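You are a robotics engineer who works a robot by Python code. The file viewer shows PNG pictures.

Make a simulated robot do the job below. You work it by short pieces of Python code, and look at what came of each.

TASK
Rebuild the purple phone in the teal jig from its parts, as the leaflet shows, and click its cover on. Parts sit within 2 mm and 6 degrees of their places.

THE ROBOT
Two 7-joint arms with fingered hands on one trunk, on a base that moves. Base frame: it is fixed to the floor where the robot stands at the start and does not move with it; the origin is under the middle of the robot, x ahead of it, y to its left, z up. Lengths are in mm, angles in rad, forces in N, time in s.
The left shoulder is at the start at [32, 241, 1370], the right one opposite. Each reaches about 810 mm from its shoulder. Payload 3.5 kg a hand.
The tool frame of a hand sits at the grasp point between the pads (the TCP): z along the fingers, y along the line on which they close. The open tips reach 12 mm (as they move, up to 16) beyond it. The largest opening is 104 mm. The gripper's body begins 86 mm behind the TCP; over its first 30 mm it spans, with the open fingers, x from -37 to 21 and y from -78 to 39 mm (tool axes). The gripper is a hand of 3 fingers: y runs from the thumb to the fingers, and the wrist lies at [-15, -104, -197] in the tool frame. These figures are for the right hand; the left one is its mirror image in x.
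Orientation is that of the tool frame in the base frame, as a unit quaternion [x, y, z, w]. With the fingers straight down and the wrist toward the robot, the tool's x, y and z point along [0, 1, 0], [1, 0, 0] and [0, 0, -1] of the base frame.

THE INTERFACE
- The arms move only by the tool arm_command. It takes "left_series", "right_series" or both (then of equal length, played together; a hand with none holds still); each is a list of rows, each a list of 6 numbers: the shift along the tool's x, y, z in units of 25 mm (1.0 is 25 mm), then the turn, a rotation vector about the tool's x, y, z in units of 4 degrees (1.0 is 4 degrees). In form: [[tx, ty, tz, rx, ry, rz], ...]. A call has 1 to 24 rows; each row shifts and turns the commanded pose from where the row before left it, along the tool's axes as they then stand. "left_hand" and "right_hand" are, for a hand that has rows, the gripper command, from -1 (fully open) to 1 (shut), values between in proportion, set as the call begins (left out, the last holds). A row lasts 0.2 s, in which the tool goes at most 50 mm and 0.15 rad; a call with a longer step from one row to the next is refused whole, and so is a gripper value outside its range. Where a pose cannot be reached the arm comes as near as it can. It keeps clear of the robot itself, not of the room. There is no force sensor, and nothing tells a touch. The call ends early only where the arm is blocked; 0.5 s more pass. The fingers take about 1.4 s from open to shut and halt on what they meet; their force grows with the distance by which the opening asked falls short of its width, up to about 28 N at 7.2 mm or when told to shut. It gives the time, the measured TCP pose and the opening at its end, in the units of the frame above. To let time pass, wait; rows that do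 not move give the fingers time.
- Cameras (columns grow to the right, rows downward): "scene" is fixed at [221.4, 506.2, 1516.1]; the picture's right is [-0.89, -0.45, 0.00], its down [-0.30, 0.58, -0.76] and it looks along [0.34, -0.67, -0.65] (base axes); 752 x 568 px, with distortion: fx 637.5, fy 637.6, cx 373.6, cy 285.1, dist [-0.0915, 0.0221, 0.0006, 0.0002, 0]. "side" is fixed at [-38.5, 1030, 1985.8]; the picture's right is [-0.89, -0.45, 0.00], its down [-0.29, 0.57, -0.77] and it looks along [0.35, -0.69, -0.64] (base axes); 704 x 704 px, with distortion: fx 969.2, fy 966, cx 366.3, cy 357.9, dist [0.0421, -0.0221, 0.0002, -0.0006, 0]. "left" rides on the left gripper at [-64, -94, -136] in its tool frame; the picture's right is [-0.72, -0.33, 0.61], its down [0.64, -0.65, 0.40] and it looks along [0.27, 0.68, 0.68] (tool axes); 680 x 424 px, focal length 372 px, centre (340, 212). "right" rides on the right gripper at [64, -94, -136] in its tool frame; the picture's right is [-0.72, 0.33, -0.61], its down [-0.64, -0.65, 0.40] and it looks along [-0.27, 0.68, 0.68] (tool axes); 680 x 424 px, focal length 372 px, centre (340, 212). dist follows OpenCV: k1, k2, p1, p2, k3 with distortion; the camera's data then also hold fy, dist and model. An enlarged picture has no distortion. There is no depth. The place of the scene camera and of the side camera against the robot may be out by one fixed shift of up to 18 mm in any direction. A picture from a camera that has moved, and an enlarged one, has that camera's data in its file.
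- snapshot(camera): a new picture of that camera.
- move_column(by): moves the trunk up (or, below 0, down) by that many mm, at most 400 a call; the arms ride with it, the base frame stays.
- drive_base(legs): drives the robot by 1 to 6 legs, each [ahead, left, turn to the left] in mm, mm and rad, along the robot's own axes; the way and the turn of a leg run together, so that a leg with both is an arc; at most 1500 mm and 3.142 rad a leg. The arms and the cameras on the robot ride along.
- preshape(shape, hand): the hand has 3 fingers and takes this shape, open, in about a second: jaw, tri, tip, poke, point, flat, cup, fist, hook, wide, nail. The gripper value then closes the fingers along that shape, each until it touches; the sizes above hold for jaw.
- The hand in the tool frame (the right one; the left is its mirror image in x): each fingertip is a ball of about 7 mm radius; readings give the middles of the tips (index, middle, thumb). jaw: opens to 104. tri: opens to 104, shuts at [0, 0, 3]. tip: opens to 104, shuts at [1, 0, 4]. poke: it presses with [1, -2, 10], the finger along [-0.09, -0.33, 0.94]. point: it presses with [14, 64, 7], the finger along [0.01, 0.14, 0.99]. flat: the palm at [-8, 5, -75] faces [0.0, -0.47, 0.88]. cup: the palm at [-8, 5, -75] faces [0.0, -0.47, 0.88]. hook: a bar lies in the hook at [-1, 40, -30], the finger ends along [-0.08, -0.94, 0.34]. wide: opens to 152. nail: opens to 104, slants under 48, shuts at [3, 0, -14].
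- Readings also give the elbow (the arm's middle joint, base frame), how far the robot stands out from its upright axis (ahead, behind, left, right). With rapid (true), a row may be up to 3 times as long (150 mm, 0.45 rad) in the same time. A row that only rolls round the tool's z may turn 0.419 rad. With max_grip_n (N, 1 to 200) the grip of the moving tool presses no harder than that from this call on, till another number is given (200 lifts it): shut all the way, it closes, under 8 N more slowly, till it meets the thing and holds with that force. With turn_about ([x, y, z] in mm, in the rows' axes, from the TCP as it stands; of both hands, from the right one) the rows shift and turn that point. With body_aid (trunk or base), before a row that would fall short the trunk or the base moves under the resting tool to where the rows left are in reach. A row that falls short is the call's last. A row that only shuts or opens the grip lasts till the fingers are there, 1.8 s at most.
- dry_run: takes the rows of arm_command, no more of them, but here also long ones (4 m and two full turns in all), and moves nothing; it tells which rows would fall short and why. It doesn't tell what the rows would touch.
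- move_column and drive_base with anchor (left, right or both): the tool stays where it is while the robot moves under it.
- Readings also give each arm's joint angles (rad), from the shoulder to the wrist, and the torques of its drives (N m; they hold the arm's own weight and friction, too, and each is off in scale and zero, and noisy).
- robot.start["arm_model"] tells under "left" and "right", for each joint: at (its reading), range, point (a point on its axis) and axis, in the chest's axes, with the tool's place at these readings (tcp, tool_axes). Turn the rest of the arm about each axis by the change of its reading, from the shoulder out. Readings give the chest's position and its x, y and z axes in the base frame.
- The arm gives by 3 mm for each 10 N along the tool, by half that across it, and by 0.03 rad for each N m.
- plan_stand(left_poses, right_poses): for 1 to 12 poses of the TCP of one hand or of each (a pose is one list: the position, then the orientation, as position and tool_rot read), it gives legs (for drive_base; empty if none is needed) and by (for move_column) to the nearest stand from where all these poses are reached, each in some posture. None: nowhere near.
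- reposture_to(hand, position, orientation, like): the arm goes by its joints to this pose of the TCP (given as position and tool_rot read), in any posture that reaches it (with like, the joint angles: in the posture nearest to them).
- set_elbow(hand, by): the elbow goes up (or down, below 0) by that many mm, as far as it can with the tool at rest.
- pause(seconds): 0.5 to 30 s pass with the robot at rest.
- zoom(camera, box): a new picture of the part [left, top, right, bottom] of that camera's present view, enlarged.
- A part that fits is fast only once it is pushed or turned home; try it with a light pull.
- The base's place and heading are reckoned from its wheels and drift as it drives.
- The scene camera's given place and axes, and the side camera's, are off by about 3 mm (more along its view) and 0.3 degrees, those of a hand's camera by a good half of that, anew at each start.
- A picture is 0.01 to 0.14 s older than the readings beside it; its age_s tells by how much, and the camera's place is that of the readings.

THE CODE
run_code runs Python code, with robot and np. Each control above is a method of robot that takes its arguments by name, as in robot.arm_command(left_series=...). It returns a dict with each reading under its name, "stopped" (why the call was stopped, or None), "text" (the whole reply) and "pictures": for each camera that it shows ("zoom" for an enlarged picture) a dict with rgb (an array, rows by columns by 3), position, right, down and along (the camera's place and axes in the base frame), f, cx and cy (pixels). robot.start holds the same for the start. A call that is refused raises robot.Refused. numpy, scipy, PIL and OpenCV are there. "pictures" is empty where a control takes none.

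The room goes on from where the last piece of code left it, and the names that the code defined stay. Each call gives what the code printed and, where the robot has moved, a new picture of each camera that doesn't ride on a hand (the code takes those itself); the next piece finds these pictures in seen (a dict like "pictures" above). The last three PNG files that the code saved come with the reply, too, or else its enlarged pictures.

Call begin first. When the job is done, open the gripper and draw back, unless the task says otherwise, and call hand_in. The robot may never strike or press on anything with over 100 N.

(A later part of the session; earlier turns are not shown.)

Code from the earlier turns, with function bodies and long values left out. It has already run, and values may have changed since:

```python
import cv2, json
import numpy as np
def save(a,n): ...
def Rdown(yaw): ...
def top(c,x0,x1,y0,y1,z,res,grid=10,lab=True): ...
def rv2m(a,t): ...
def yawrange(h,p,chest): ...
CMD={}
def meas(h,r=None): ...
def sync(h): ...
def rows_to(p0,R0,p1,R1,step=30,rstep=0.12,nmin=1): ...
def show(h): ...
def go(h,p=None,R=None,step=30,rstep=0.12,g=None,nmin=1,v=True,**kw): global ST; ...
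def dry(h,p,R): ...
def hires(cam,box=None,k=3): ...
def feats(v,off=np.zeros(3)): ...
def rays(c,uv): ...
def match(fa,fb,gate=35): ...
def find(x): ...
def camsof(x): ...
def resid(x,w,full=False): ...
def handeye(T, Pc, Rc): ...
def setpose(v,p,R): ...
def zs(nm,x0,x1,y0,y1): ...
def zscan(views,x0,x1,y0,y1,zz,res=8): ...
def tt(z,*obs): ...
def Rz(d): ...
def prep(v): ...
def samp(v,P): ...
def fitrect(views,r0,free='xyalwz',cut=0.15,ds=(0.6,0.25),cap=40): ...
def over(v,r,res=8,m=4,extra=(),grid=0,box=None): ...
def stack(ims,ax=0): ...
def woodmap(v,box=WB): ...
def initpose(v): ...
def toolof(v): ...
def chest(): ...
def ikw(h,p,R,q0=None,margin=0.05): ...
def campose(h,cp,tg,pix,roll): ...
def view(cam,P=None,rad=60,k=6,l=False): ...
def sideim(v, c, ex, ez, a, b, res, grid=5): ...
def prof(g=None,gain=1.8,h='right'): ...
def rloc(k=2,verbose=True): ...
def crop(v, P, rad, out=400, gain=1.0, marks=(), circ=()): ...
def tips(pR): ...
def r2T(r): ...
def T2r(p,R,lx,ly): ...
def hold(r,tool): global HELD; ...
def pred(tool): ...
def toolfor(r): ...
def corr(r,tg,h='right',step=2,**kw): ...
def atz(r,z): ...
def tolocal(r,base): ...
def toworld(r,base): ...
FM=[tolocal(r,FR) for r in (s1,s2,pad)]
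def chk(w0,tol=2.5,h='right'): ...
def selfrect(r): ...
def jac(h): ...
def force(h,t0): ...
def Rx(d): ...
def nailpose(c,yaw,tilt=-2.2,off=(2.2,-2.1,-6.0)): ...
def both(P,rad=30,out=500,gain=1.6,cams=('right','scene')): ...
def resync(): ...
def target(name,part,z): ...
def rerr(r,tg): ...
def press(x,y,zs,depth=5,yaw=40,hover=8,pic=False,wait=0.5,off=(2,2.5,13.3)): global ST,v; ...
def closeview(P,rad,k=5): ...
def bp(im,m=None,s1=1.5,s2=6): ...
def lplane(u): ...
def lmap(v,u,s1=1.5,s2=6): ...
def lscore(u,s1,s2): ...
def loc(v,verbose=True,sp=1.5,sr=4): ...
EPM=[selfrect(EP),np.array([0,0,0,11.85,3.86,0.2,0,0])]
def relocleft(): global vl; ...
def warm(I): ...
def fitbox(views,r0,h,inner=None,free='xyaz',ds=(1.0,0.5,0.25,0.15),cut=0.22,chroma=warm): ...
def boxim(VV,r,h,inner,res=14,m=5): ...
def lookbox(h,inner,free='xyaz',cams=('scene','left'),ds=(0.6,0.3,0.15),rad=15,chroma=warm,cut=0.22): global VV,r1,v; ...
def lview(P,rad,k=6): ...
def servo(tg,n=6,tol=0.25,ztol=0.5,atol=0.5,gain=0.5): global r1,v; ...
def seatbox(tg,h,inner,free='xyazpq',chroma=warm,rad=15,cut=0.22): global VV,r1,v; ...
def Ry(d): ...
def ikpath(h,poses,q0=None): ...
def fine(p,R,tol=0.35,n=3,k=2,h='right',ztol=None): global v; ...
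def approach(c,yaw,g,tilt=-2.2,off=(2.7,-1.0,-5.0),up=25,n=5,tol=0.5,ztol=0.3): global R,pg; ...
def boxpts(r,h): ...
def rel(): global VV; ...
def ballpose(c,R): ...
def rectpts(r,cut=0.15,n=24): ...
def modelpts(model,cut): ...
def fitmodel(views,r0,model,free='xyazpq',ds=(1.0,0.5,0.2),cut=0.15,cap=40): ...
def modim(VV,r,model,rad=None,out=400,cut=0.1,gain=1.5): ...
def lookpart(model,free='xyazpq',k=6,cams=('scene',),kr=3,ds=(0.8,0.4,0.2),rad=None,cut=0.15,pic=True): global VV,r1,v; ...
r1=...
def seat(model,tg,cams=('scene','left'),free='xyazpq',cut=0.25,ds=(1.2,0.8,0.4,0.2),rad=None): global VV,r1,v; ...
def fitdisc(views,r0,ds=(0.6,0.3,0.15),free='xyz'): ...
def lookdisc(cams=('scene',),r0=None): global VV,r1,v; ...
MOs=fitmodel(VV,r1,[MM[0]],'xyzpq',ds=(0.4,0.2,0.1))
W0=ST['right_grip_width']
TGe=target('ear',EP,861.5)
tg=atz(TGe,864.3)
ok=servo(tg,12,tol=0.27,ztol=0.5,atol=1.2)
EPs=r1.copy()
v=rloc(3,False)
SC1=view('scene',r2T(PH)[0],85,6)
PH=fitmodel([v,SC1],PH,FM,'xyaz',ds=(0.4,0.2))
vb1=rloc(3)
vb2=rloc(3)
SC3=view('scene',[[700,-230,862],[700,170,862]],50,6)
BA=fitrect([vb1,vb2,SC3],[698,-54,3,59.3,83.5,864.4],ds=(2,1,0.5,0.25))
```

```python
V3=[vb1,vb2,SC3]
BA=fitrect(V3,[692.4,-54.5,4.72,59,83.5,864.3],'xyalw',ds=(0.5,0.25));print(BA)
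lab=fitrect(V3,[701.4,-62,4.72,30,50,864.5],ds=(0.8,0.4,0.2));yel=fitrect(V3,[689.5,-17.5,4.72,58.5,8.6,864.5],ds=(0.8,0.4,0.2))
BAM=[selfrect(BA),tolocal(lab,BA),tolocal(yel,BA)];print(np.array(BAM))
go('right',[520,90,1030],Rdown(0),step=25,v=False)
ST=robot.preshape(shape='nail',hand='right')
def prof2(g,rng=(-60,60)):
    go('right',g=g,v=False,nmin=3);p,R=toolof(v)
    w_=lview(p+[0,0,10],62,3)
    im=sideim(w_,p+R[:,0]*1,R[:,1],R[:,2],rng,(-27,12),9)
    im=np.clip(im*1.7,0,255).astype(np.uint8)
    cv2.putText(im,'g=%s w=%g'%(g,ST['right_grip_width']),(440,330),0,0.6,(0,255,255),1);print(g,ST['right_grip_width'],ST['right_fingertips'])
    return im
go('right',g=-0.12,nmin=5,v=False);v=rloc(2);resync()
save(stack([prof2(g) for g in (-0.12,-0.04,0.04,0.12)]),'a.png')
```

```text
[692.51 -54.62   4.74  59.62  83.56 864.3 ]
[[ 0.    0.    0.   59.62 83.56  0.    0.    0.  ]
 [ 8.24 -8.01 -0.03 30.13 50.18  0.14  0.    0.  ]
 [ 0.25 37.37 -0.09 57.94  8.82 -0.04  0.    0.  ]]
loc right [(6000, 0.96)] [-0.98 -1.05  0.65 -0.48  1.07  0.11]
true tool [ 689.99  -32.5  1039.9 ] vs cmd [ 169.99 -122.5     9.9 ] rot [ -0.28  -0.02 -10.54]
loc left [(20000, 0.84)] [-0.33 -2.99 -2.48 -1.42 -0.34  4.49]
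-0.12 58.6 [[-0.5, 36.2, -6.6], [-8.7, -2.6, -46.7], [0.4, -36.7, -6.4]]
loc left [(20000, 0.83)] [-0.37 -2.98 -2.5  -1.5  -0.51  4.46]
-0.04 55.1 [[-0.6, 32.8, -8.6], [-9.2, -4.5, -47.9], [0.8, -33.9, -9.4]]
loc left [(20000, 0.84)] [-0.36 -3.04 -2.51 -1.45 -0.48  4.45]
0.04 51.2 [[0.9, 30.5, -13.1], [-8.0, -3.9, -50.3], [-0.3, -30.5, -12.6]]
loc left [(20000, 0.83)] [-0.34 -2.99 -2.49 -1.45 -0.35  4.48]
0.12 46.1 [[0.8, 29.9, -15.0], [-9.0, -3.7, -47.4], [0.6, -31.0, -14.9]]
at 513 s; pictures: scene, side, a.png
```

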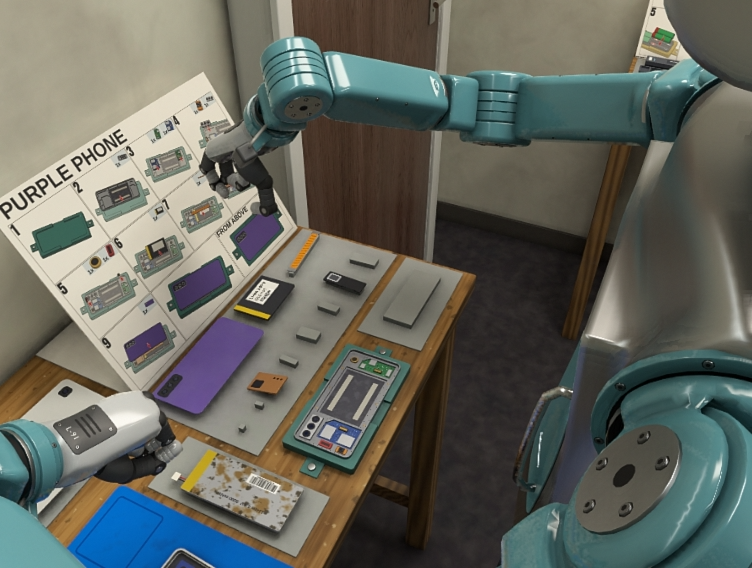

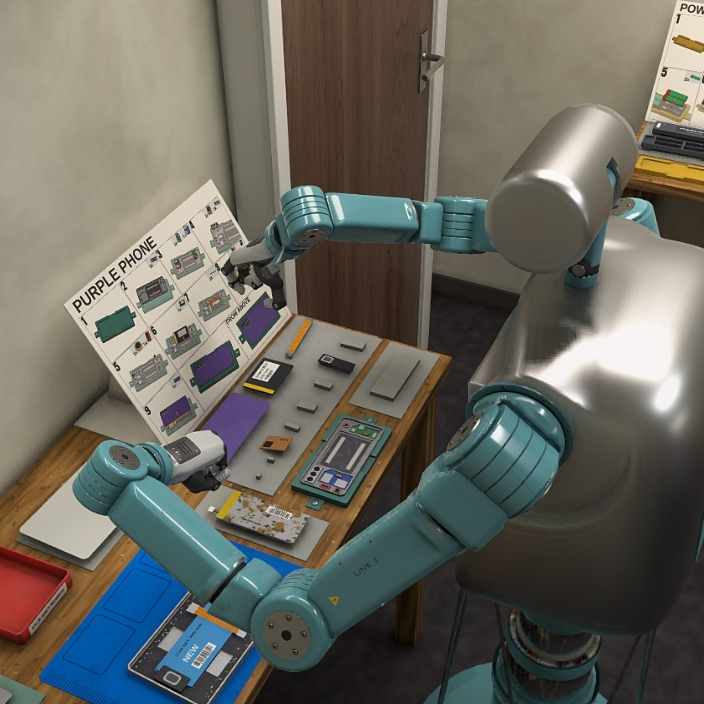

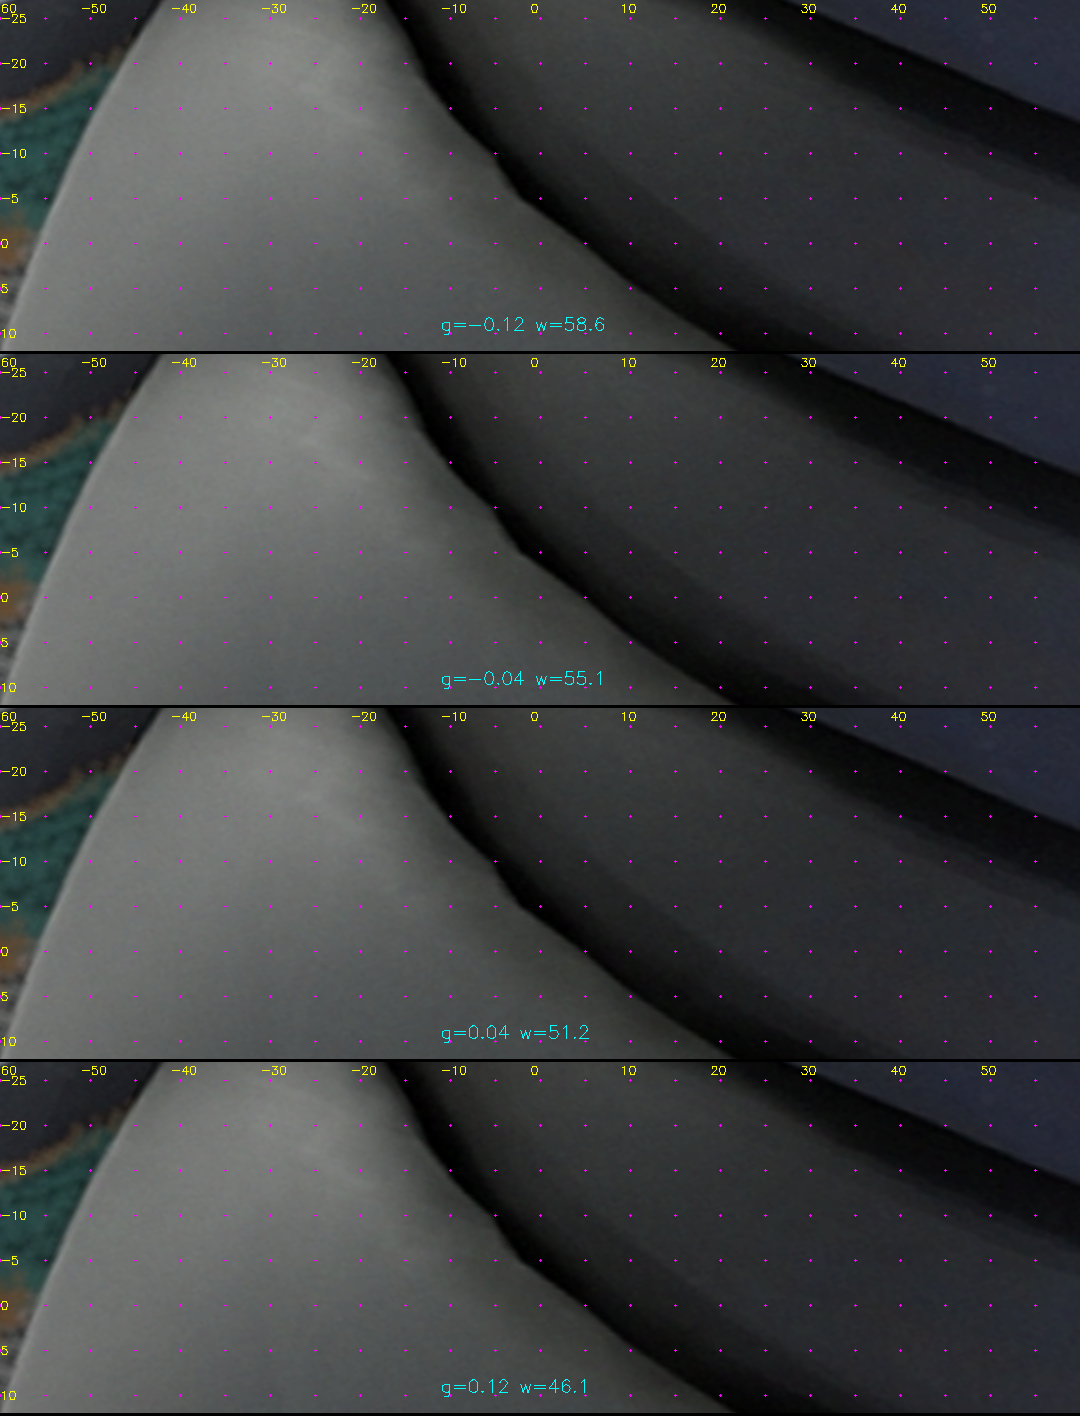

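```python
def resync():
    p,R_=toolof(v)
    assert np.linalg.norm(p-meas('right')[0])<4,'stale view'
    CMD['right']=(p,R_)
_go=go
def go(h,*a,**k):
    assert np.linalg.norm(CMD[h][0]-meas(h)[0])<15,'command bookkeeping is off'
    return _go(h,*a,**k)
resync()
go('right',[520,90,1020],Rdown(0),step=25,g=-0.12)
v=rloc(2);resync()
save(stack([prof2(g) for g in (-0.12,-0.04,0.04,0.12)]),'a.png')
```

```text
right p [ 522.    88.5 1018.4] err [ 2.  -1.5 -1.6] rerr [-0.08  0.08  0.  ] w 57.9 elb [421.7, -188.6, 1118.2] chz 1252.3 stop None
loc right [(20000, 0.97), (6000, 0.93)] [-1.38 -0.63  0.6   0.59 -0.05 -0.54]
true tool [ 520.59   87.9  1018.97] vs cmd [ 0.59 -2.1  -1.03] rot [-0.05  0.08 -0.03]
loc left [(20000, 0.82)] [-0.01 -2.88 -2.57 -2.99  1.9   3.99]
-0.12 57.9 [[0.1, 36.0, -5.8], [-9.0, -3.7, -47.4], [-0.1, -36.7, -6.9]]
loc left [(20000, 0.81)] [-0.06 -2.88 -2.6  -3.05  1.88  3.99]
-0.04 56.9 [[0.2, 31.8, -7.3], [-9.0, -3.9, -53.8], [0.1, -32.9, -8.2]]
loc left [(20000, 0.82)] [-0.04 -2.87 -2.62 -3.07  1.92  3.98]
0.04 50.9 [[1.1, 29.8, -11.6], [-9.1, -3.8, -50.1], [-0.5, -30.3, -11.5]]
loc left [(20000, 0.82)] [-0.11 -2.88 -2.63 -3.1   1.72  4.01]
0.12 45.1 [[1.5, 30.3, -14.4], [-8.8, -4.6, -46.8], [1.2, -29.5, -15.4]]
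at 519 s; pictures: scene, side, a.png
```

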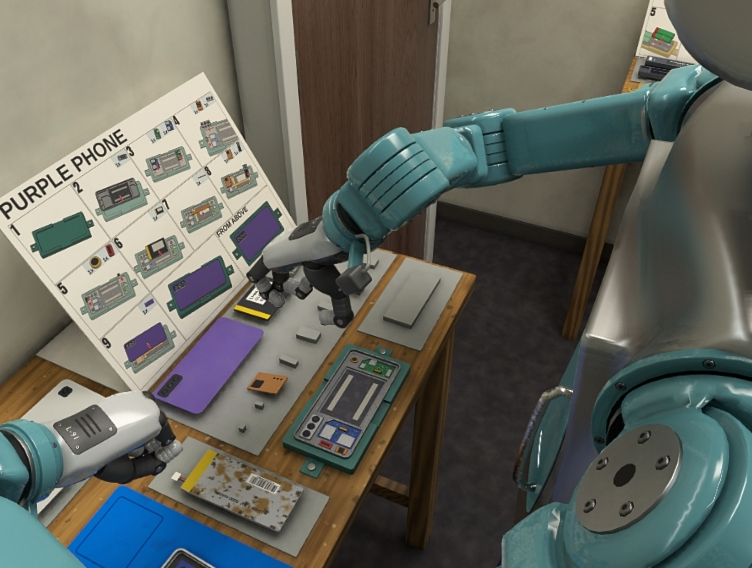

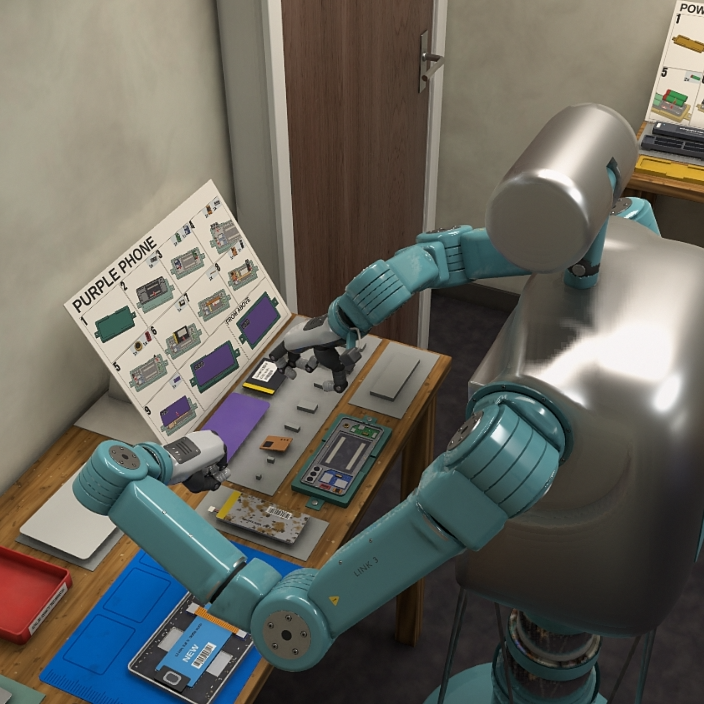

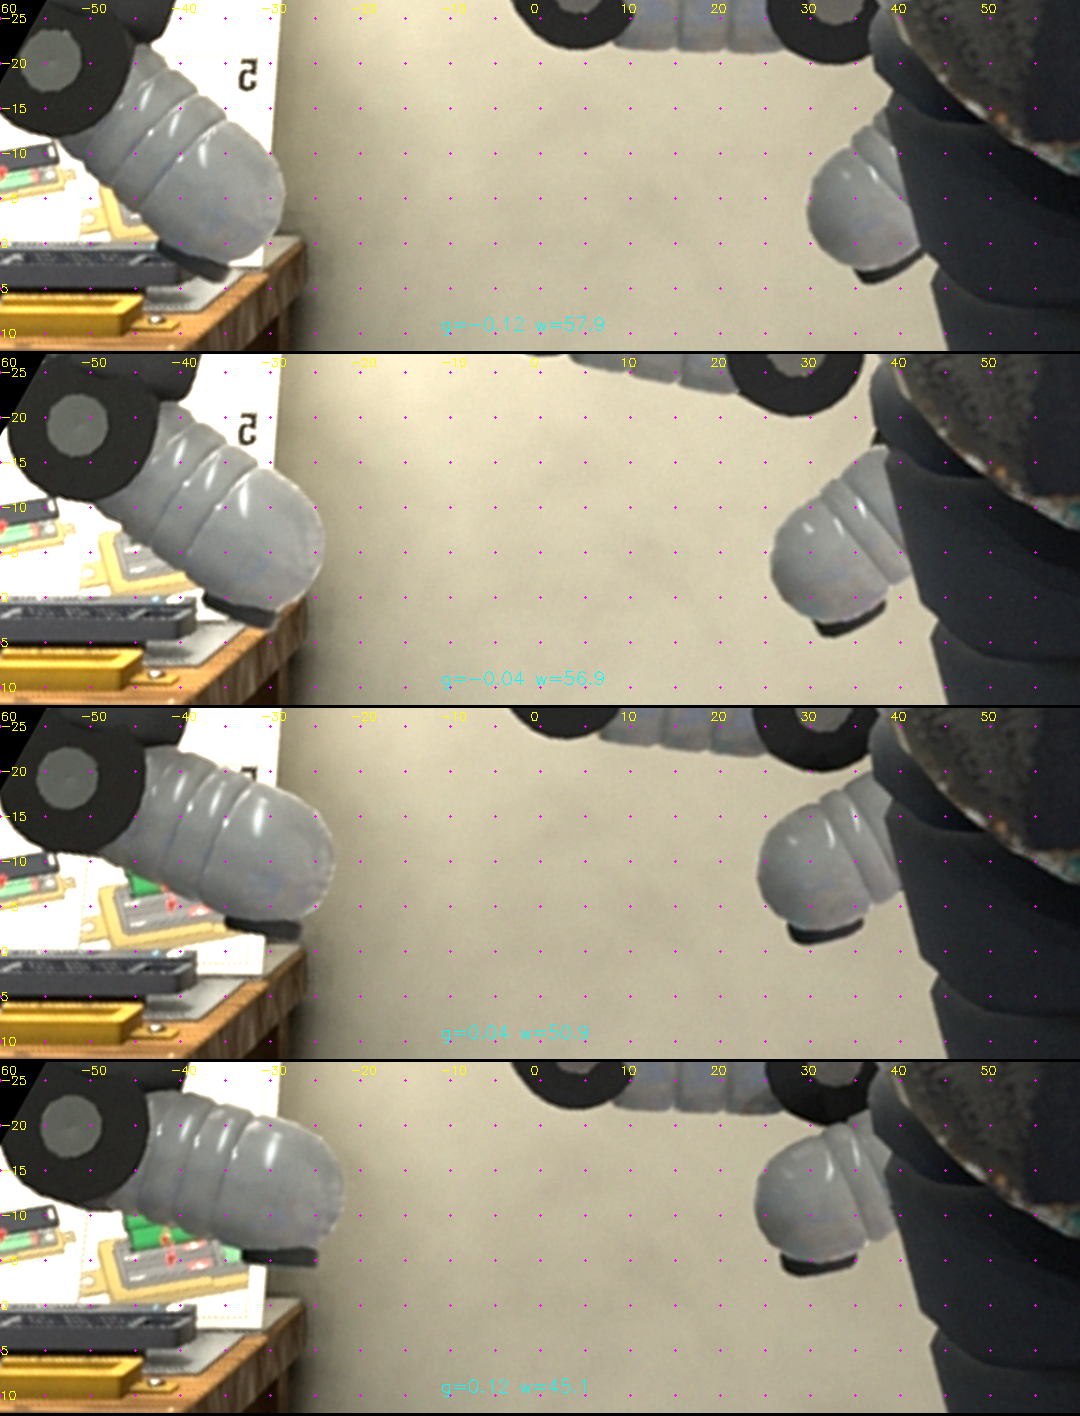

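```python
BA[3]=59.3;BAM[0][3]=59.3
ST=robot.preshape(shape='jaw',hand='right')
R=Rdown(BA[2]);pg=np.array([BA[0],BA[1],867.5])+R[:,0]*1.5
go('right',pg+[-10,0,60],R,step=25,g=-0.3,max_grip_n=12)
go('right',pg+[-2,0,22],R,step=10)
fine(pg+[-1.2,0,16],R,n=2,tol=0.6);print(ST['right_grip_width'],ST['right_fingertips'])
go('right',CMD['right'][0]+[0,0,-15],step=3,v=False)
fine(pg+[-1.0,0,0],R,n=5,tol=0.7,ztol=0.3);print(ST['right_grip_width'],ST['right_fingertips'])
hold(BA,toolof(v))
both(r2T(BA)[0]+[10,0,5],55,550,cams=('right','scene'))
```

```text
right p [683.8 -49.6 925.9] err [ 1.41  3.52 -1.6 ] rerr [ 0.23  0.25 -0.12] w 68.8 elb [393.8, -281.0, 1119.8] chz 1252.4 stop None
right p [690.7 -50.5 888.9] err [ 0.31  2.62 -0.6 ] rerr [ 0.16  0.17 -0.12] w 68.8 elb [391.2, -271.3, 1106.1] chz 1252.4 stop None
fine err [ 0.62 -2.81 -5.71] [-0.09 -0.09  0.23]
fine err [ 0.51 -0.27 -0.16] [-0.11  0.1   0.24]
68.8 [[5.7, 40.2, 4.0], [-10.5, 40.9, 3.6], [0.4, -42.1, 3.1]]
fine err [ 0.1  -0.69 -0.63] [-0.23 -0.02  0.12]
fine err [ 1.05 -0.17  0.21] [-0.22 -0.04  0.14]
fine err [-0.28  0.27 -0.4 ] [-0.24 -0.02  0.1 ]
fine err [-0.39  0.25 -0.66] [-0.24 -0.01  0.07]
fine err [-0.32  0.21 -0.77] [-0.21 -0.05  0.13]
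68.8 [[5.7, 40.2, 4.0], [-10.5, 40.9, 3.6], [0.4, -42.1, 3.1]]
held at [-1.36  0.7   3.97]
at 527 s; pictures: scene, side, a.png
```

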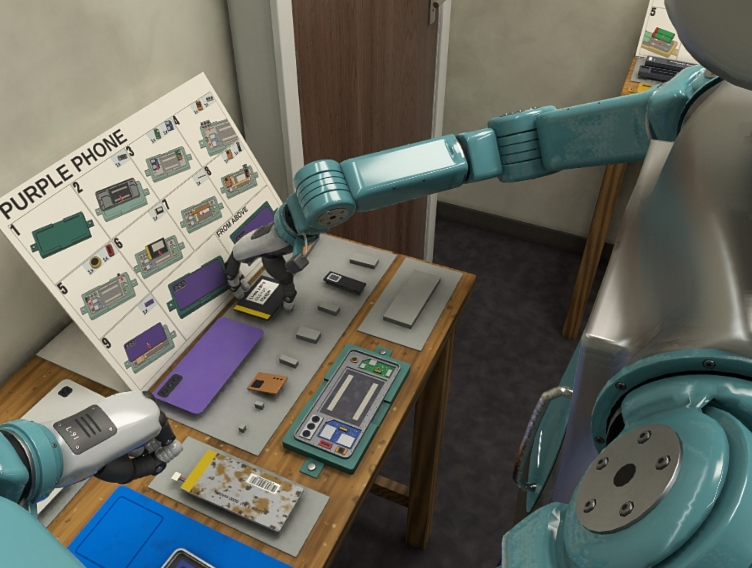

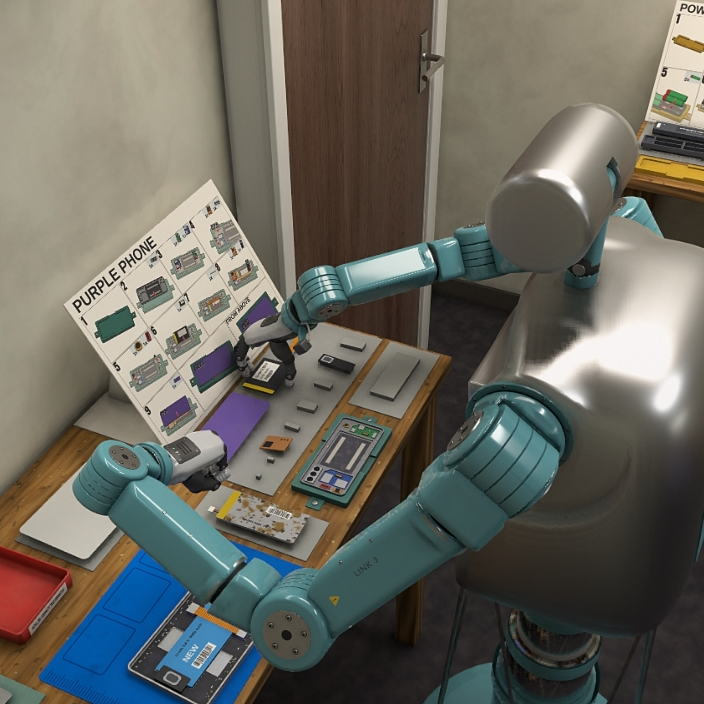

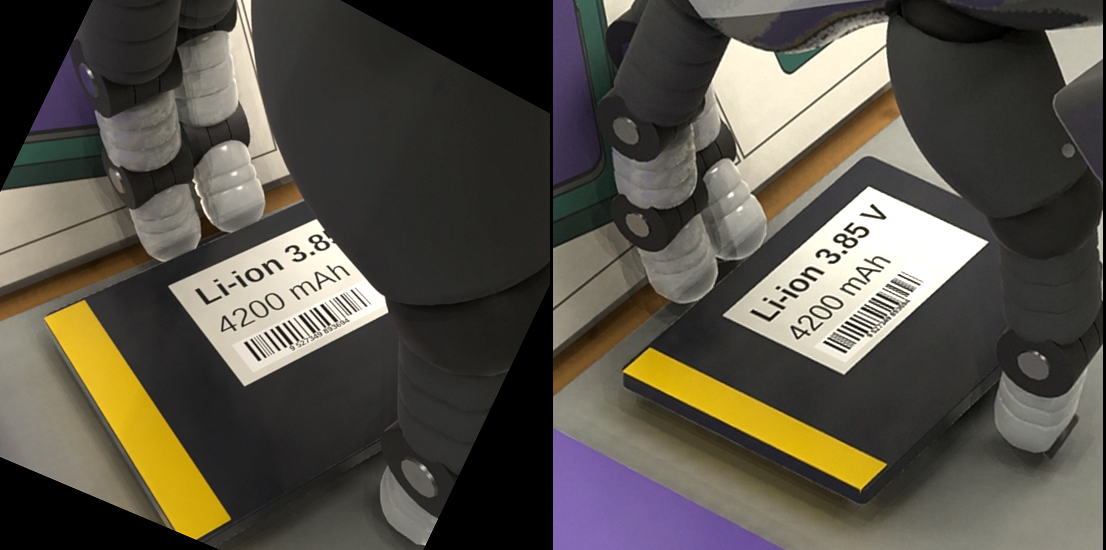

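```python
pg[2]=866.7
fine(pg+[-1.0,0,0],R,n=7,tol=0.8,ztol=0.3)
hold(BA,toolof(v))
go('right',g=1,nmin=3,max_grip_n=10);print(ST['right_fingertips']);W0=ST['right_grip_width'];chk(57,3)
go('right',CMD['right'][0]+[0,0,5],step=1.5);chk(W0)
r1=lookpart(BAM,ds=(1.5,0.8,0.4,0.2),k=5);hold(r1,toolof(v));resync()
ST=robot.pause(seconds=4);print(ST['right_fingertips'])
r1=lookpart(BAM,k=5);hold(r1,toolof(v))
```

```text
fine err [-0.34  0.22 -1.56] [-0.22 -0.05  0.12]
fine err [ 0.25 -0.69 -0.8 ] [-0.13  0.01  0.27]
fine err [ 0.46  0.76 -0.85] [-0.22 -0.22  0.13]
fine err [-0.33  0.65  0.51] [-0.18 -0.06  0.2 ]
fine err [-0.33  0.45  0.32] [-0.17 -0.07  0.21]
fine err [-0.1  -0.44  0.19] [-0.18  0.01  0.19]
held at [-2.01  0.87  2.21]
right p [692.9 -52.3 865.1] err [ 2.    2.65 -1.66] rerr [ 0.16  0.01 -0.12] w 46.5 elb [384.8, -264.8, 1096.1] chz 1252.4 stop None
[[5.6, 28.1, 2.4], [-11.3, 28.7, 2.2], [0.5, -32.0, 2.8]]
Traceback (most recent call last):
  File "code101", line 5, in <module>
    go('right',g=1,nmin=3,max_grip_n=10);print(ST['right_fingertips']);W0=ST['right_grip_width'];chk(57,3)
                                                                                                 ~~~^^^^^^
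  File "code37", line 36, in chk
    if abs(ST[h+'_grip_width']-w0)>tol: raise RuntimeError('grip changed: %s'%ST[h+'_grip_width'])
                                        ^^^^^^^^^^^^^^^^^^^^^^^^^^^^^^^^^^^^^^^^^^^^^^^^^^^^^^^^^^
RuntimeError: grip changed: 46.5
at 531 s; pictures: scene, side, 2726_zoom.png, 2727_zoom.png, 2728_zoom.png
```

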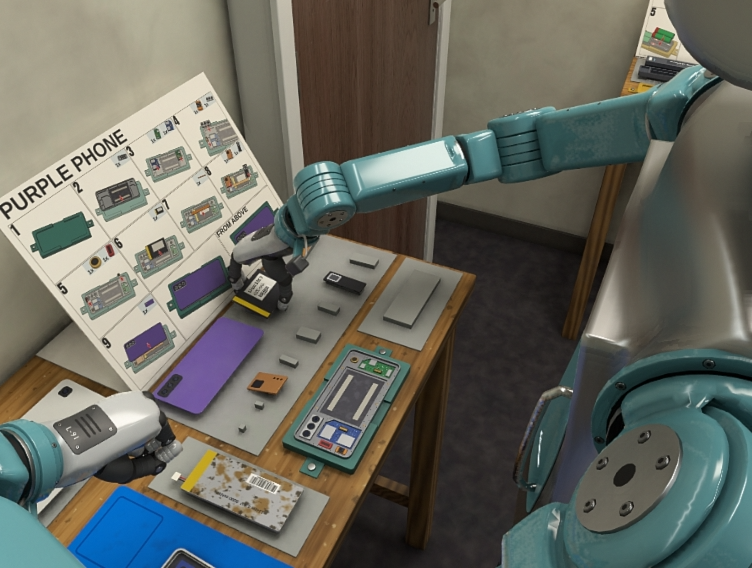

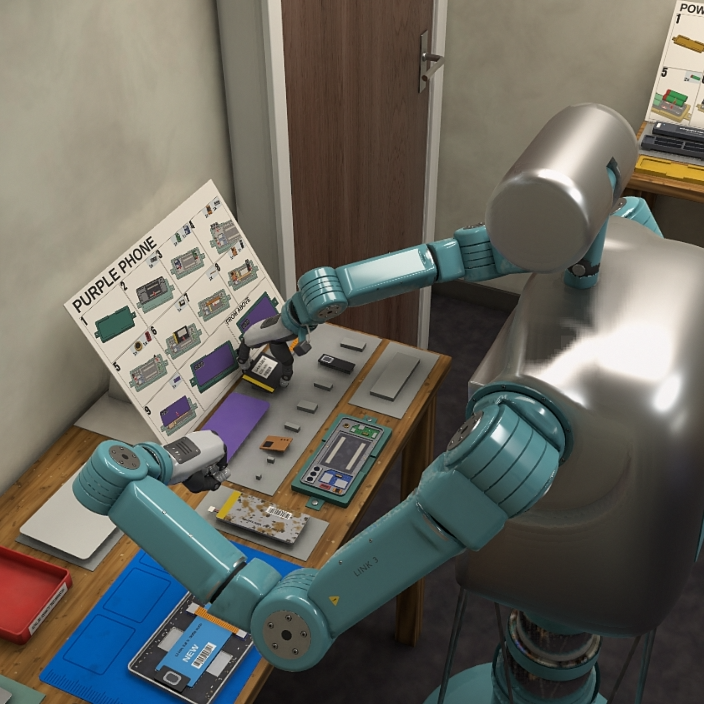

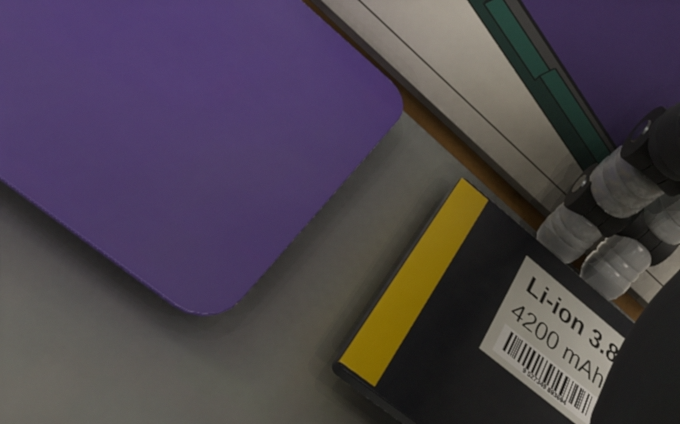

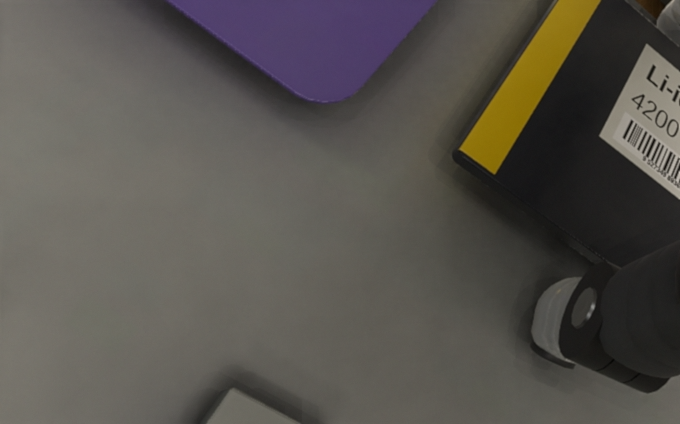

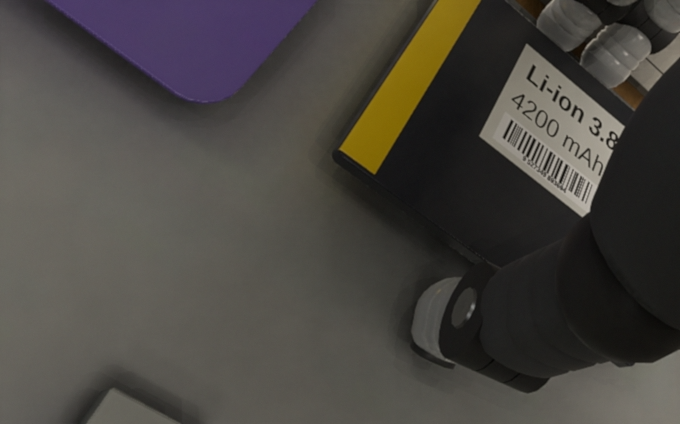

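```python
v=rloc(2);P=r2T(BA)[0]+[0,0,5]
VV=[closeview(P,55,3),view('scene',P,55),view('side',P,55)]
save(stack([crop(w_,P,55,500,1.6) for w_ in VV],1),'a.png')
```

```text
loc right [(6000, 0.99)] [-1.55 -0.29  0.9   0.3  -0.63 -1.01]
true tool [691.38 -52.65 866.05] vs cmd [ 0.48  2.3  -0.71] rot [ 0.18 -0.03 -0.18]
at 531 s; pictures: a.png
```

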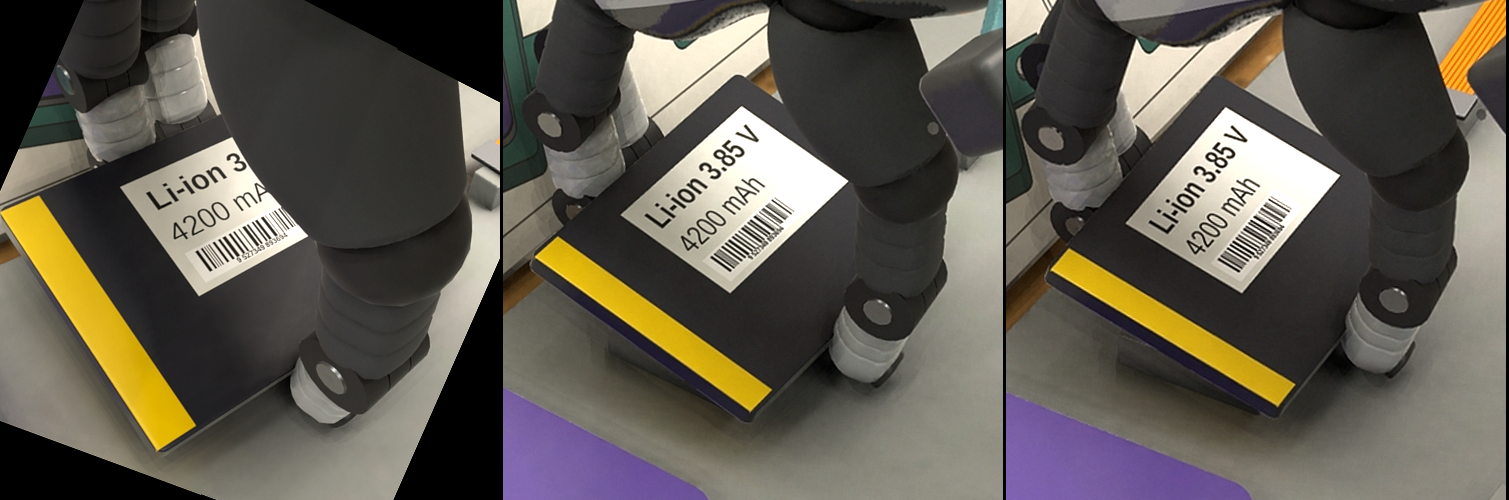

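```python
for g in (0.03,-0.1,-0.2,-0.3): go('right',g=g,nmin=2)
v=rloc(3);VV=[v,view('scene',P,55)]
r1=fitmodel(VV,BA,BAM,ds=(3,1.5,0.8,0.4,0.2));print(r1,BA)
save(modim(VV,r1,BAM,55,500),'a.png')
```

```text
right p [692.8 -52.2 865.2] err [ 1.9   2.75 -1.56] rerr [ 0.16  0.01 -0.12] w 48.5 elb [384.8, -264.8, 1096.1] chz 1252.4 stop None
right p [692.9 -52.3 865.2] err [ 2.    2.65 -1.56] rerr [ 0.16  0.01 -0.12] w 54.4 elb [384.8, -264.8, 1096.1] chz 1252.4 stop None
right p [692.9 -52.2 865.3] err [ 2.    2.75 -1.46] rerr [ 0.32  0.01 -0.12] w 60.7 elb [384.8, -264.8, 1096.1] chz 1252.4 stop None
right p [692.9 -52.3 865.3] err [ 2.    2.65 -1.46] rerr [ 0.16  0.01 -0.12] w 66.2 elb [384.8, -264.8, 1096.1] chz 1252.4 stop None
loc right [(6000, 1.0)] [-1.41 -0.09  0.87 -0.08 -0.58 -1.56]
true tool [691.48 -52.55 866.23] vs cmd [ 0.58  2.4  -0.53] rot [ 0.16 -0.03 -0.21]
[690.47 -53.83   7.54  59.3   83.56 864.28   0.11  -0.05] [692.51 -54.62   4.74  59.3   83.56 864.3 ]
at 535 s; pictures: scene, side, a.png
```

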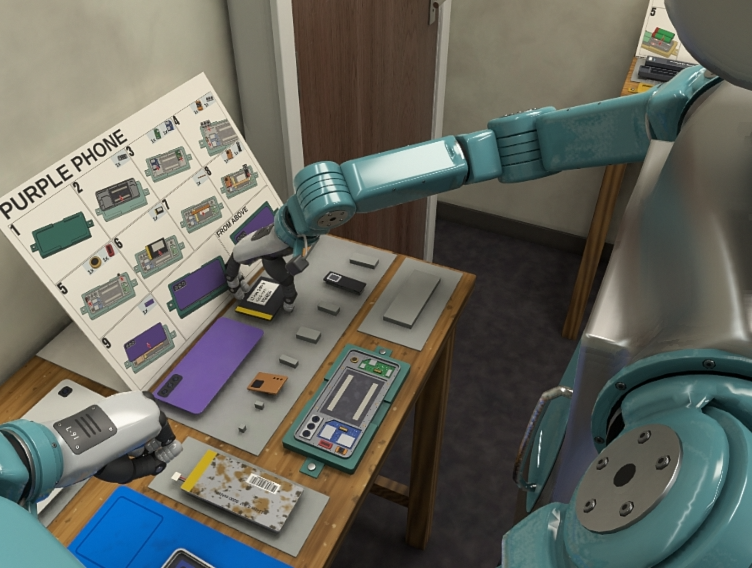

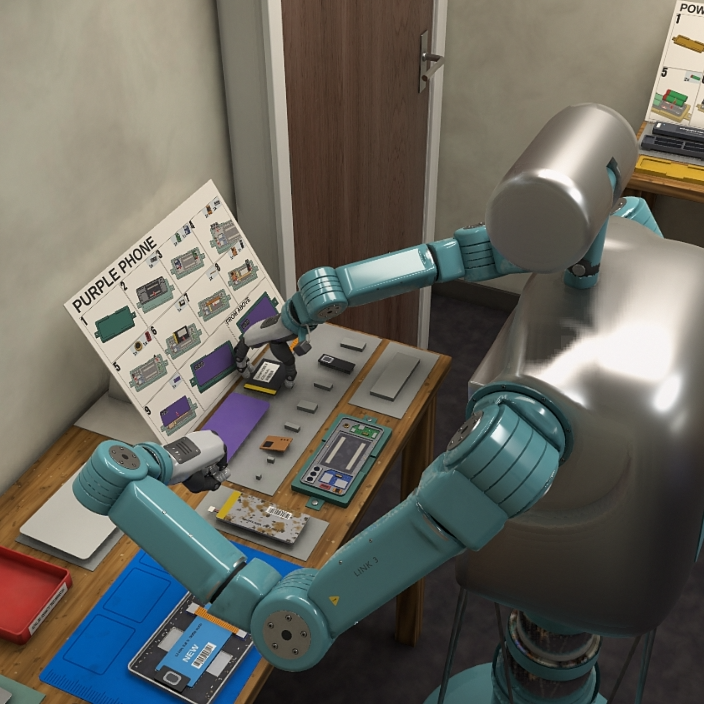

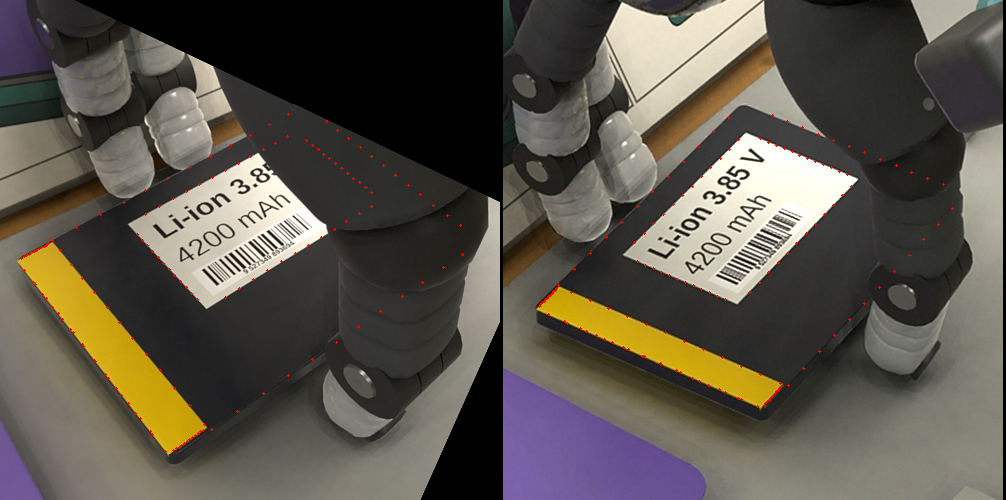

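```python
v=rloc(3);resync()
save(v['rgb'],'a.png')
print(ST['right_fingertips'])
both(np.array([690,-54,864]),70,700,cams=('scene','side'))
```

```text
loc right [(6000, 1.0)] [-1.41 -0.09  0.86 -0.05 -0.59 -1.53]
true tool [691.49 -52.55 866.22] vs cmd [ 0.58  2.4  -0.53] rot [ 0.16 -0.03 -0.21]
[[5.7, 39.5, 3.3], [-10.7, 40.5, 4.7], [0.0, -41.8, 2.6]]
at 535 s; pictures: a.png
```

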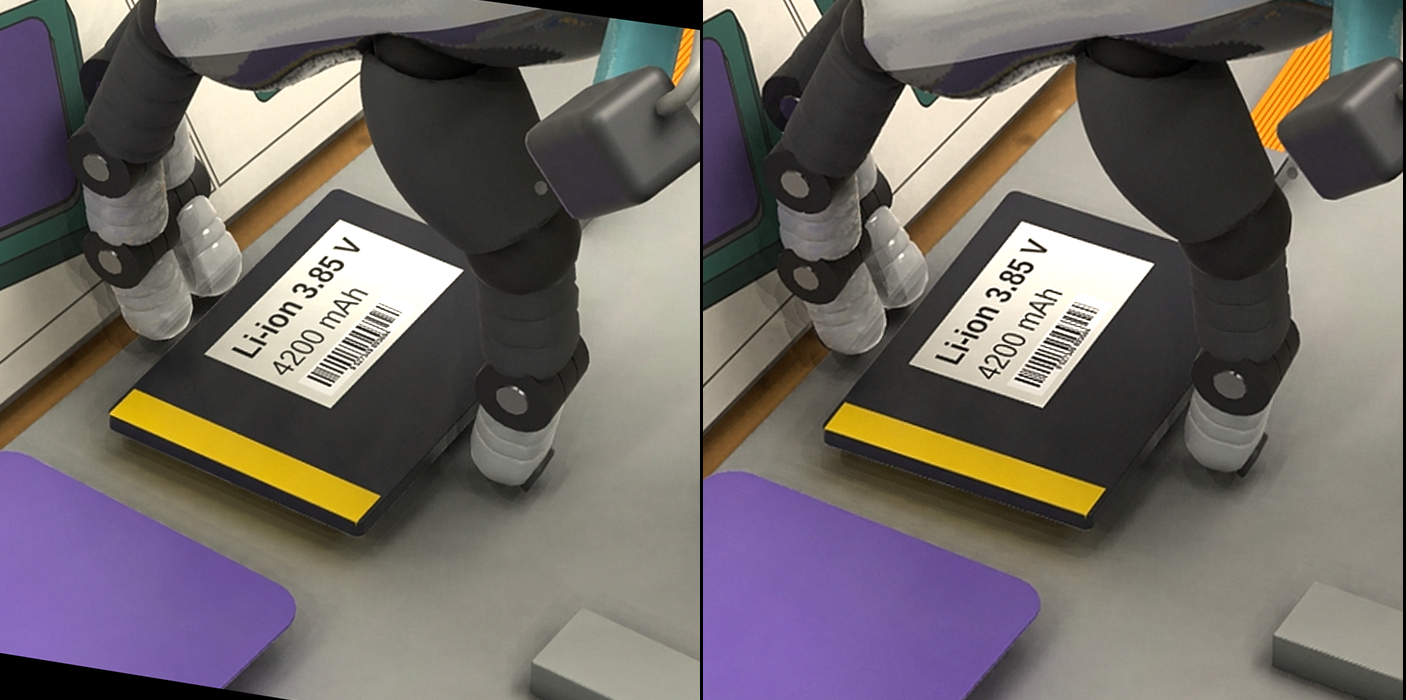

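```python
pt,Rt=toolof(v)
tips=np.array(ST['right_fingertips'])
W=pt+tips@Rt.T
print(W)
ims=[]
for P in [W[2],(W[0]+W[1])/2]:
    row=[]
    for c in ('right','scene','side'):
        if c=='right': w_=closeview(P,22,6)
        else: w_=view(c,P,22,6)
        row.append(crop(w_,P,20,460,1.3,marks=list(W),circ=list(W)))
    ims.append(stack(row,1))
save(stack(ims,0),'a.png')
```

```text
[[730.41 -43.74 862.97]
 [732.71 -60.01 861.52]
 [649.82 -55.85 863.6 ]]
at 535 s; pictures: a.png
```

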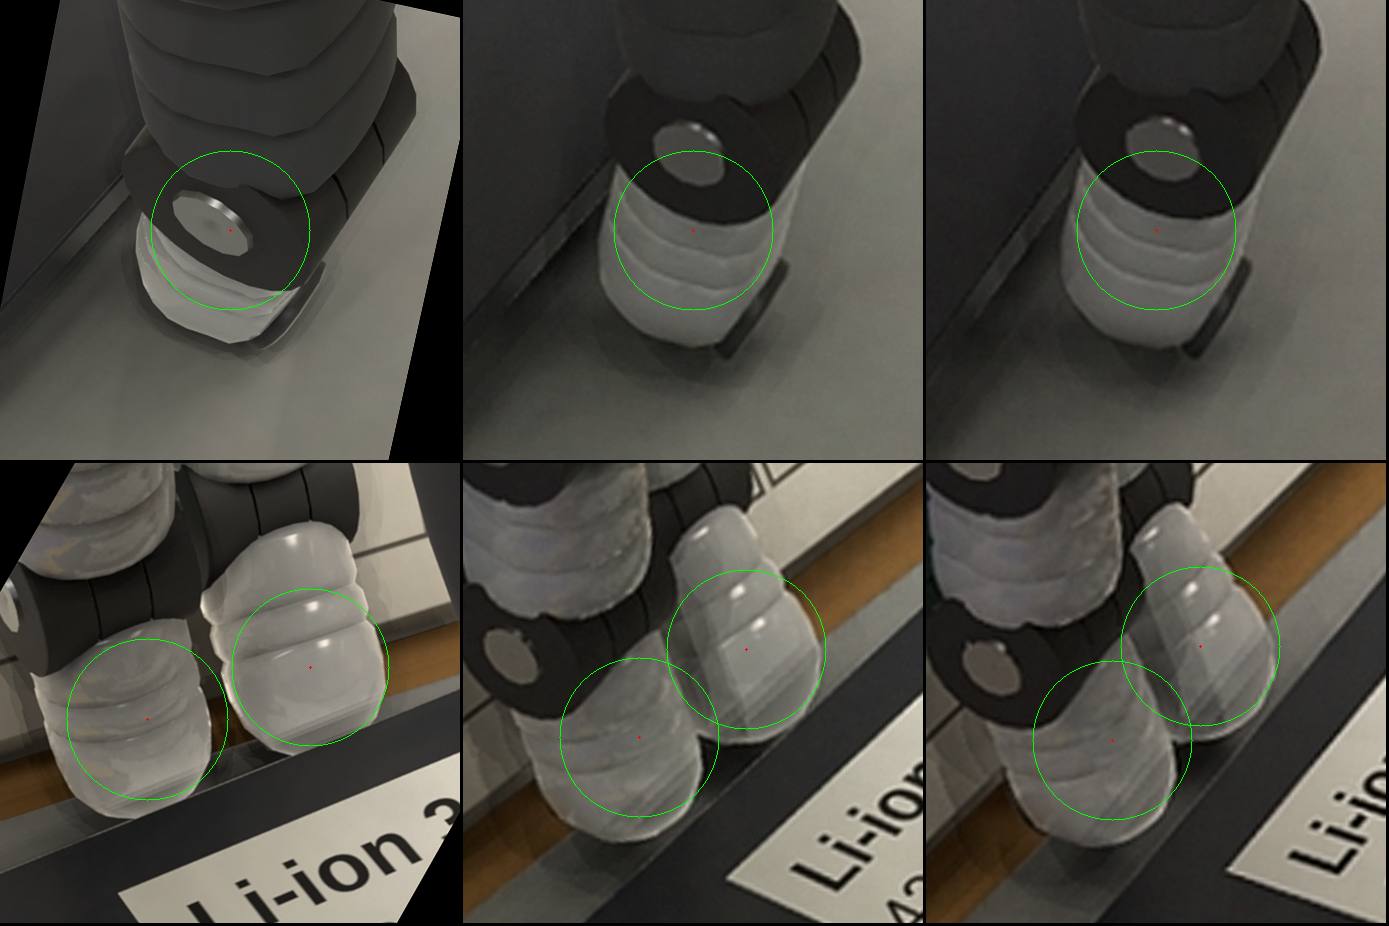

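```python
BA=np.array(r1).copy()
pB,RB=r2T(BA)
R=Rdown(BA[2])
print(R)
pg=np.array([BA[0],BA[1],868.2])+RB[:,1]*(-23)*np.array([1,1,0])+R[:,1]*0.6
print(pg)
go('right',CMD['right'][0]+[-1,0,16],step=5,v=False)
go('right',pg+[-0.5,0,14],R,step=10,v=False,g=-0.24)
fine(pg+[0,0,13],R,n=2,tol=0.6)
show('right');print(ST['right_fingertips'])
both(pg+[20,0,0],50,600,cams=('right','scene'))
```

```text
[[-0.13  0.99  0.  ]
 [ 0.99  0.13  0.  ]
 [ 0.    0.   -1.  ]]
[694.08 -76.55 868.2 ]
fine err [-0.6  -0.54 -1.98] [-0.03 -0.2  -0.1 ]
fine err [-0.74 -0.23  0.15] [-0.06 -0.07 -0.12]
right p [695.7 -76.1 879.9] err [ 2.45  0.75 -0.72] rerr [0.08 0.09 0.17] w 63.8 elb [383.3, -287.0, 1112.0] chz 1253.2 stop None
[[5.7, 39.5, 3.3], [-11.0, 39.1, 3.6], [0.2, -40.0, 3.6]]
at 538 s; pictures: scene, side, a.png
```

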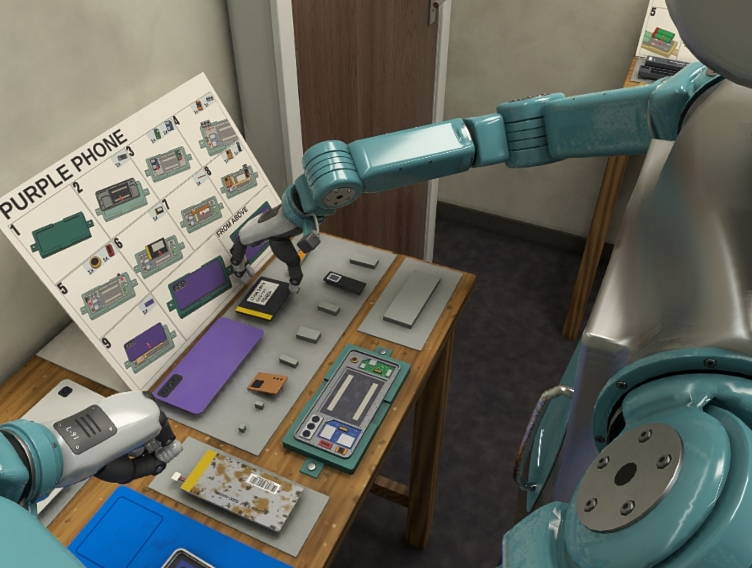

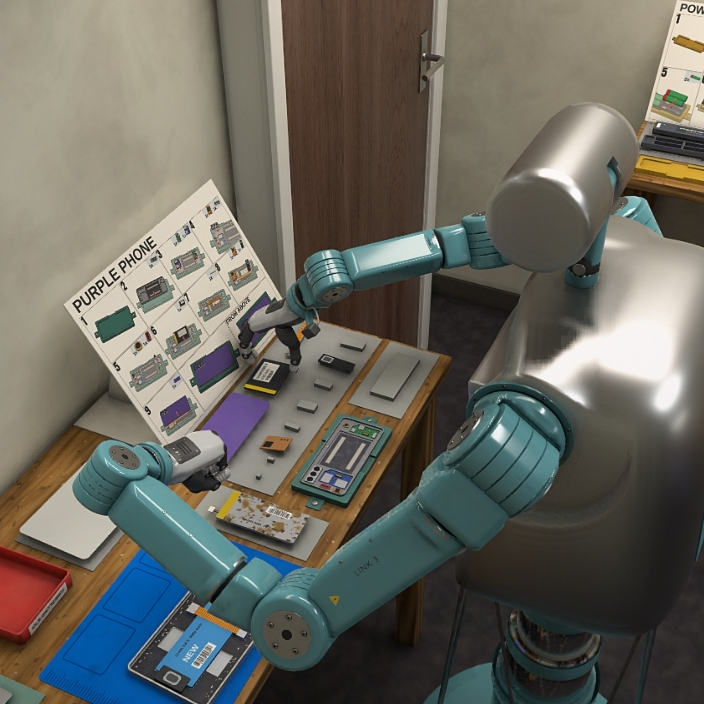

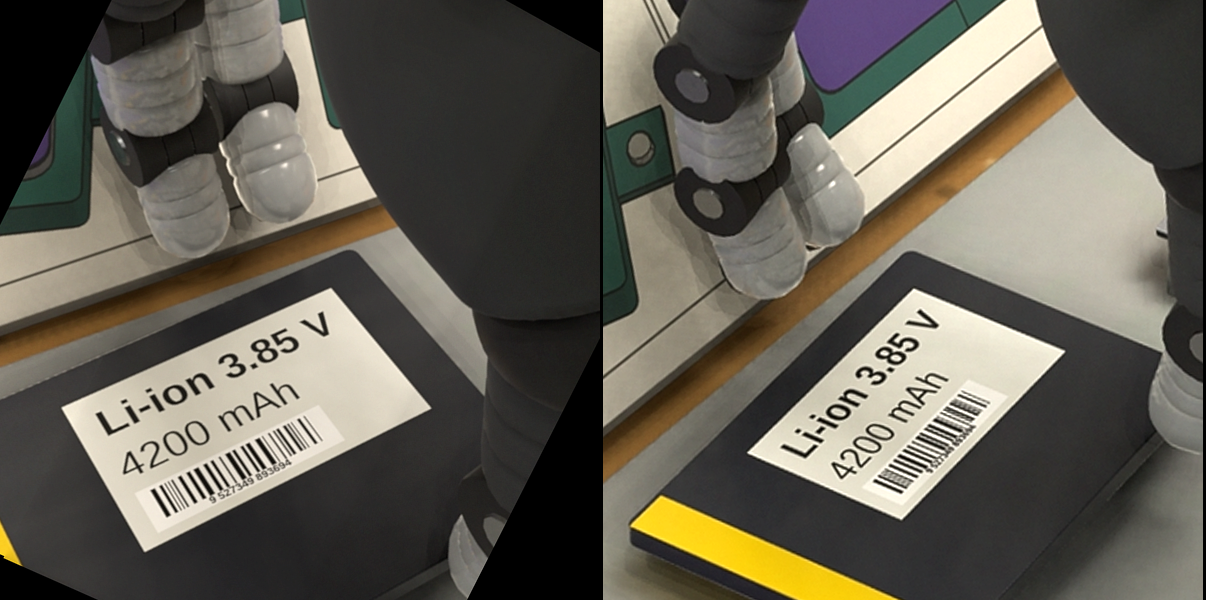

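```python
resync()
go('right',pg+[-0.3,0,1.0],R,step=3,v=False)
fine(pg+[-0.3,0,0],R,n=4,tol=0.6,ztol=0.3)
show('right');print(ST['right_fingertips'])
def balls(v,dz=2.2):
    pt,Rt=toolof(v);return pt+(np.array(ST['right_fingertips'])+[0,0,dz])@Rt.T
def lookballs(rad=20):
    W=balls(v);print(W)
    ims=[]
    for P in [W[2],(W[0]+W[1])/2]:
        row=[]
        for c in ('right','scene'):
            w_=closeview(P,rad+2,6) if c=='right' else view(c,P,rad+2,6)
            row.append(crop(w_,P,rad,460,1.3,marks=list(W),circ=list(W)))
        ims.append(stack(row,1))
    save(stack(ims,0),'a.png')
lookballs()
```

```text
fine err [ 1.48  0.12 -0.9 ] [-0.09 -0.04 -0.09]
fine err [ 0.4   1.01 -0.08] [-0.05 -0.04 -0.05]
fine err [ 0.83 -0.04 -0.5 ] [-0.06 -0.09 -0.05]
fine err [-0.47  0.27 -0.09] [-0.07 -0.04 -0.09]
right p [695.4 -77.2 867.5] err [-0.13 -1.3  -0.88] rerr [0.08 0.09 0.17] w 63.8 elb [378.5, -284.8, 1105.8] chz 1253.2 stop None
[[5.7, 39.5, 3.3], [-11.0, 39.1, 3.6], [0.2, -40.0, 3.6]]
[[732.63 -65.93 862.78]
 [734.45 -82.53 862.45]
 [654.57 -81.93 862.51]]
at 540 s; pictures: scene, side, a.png
```

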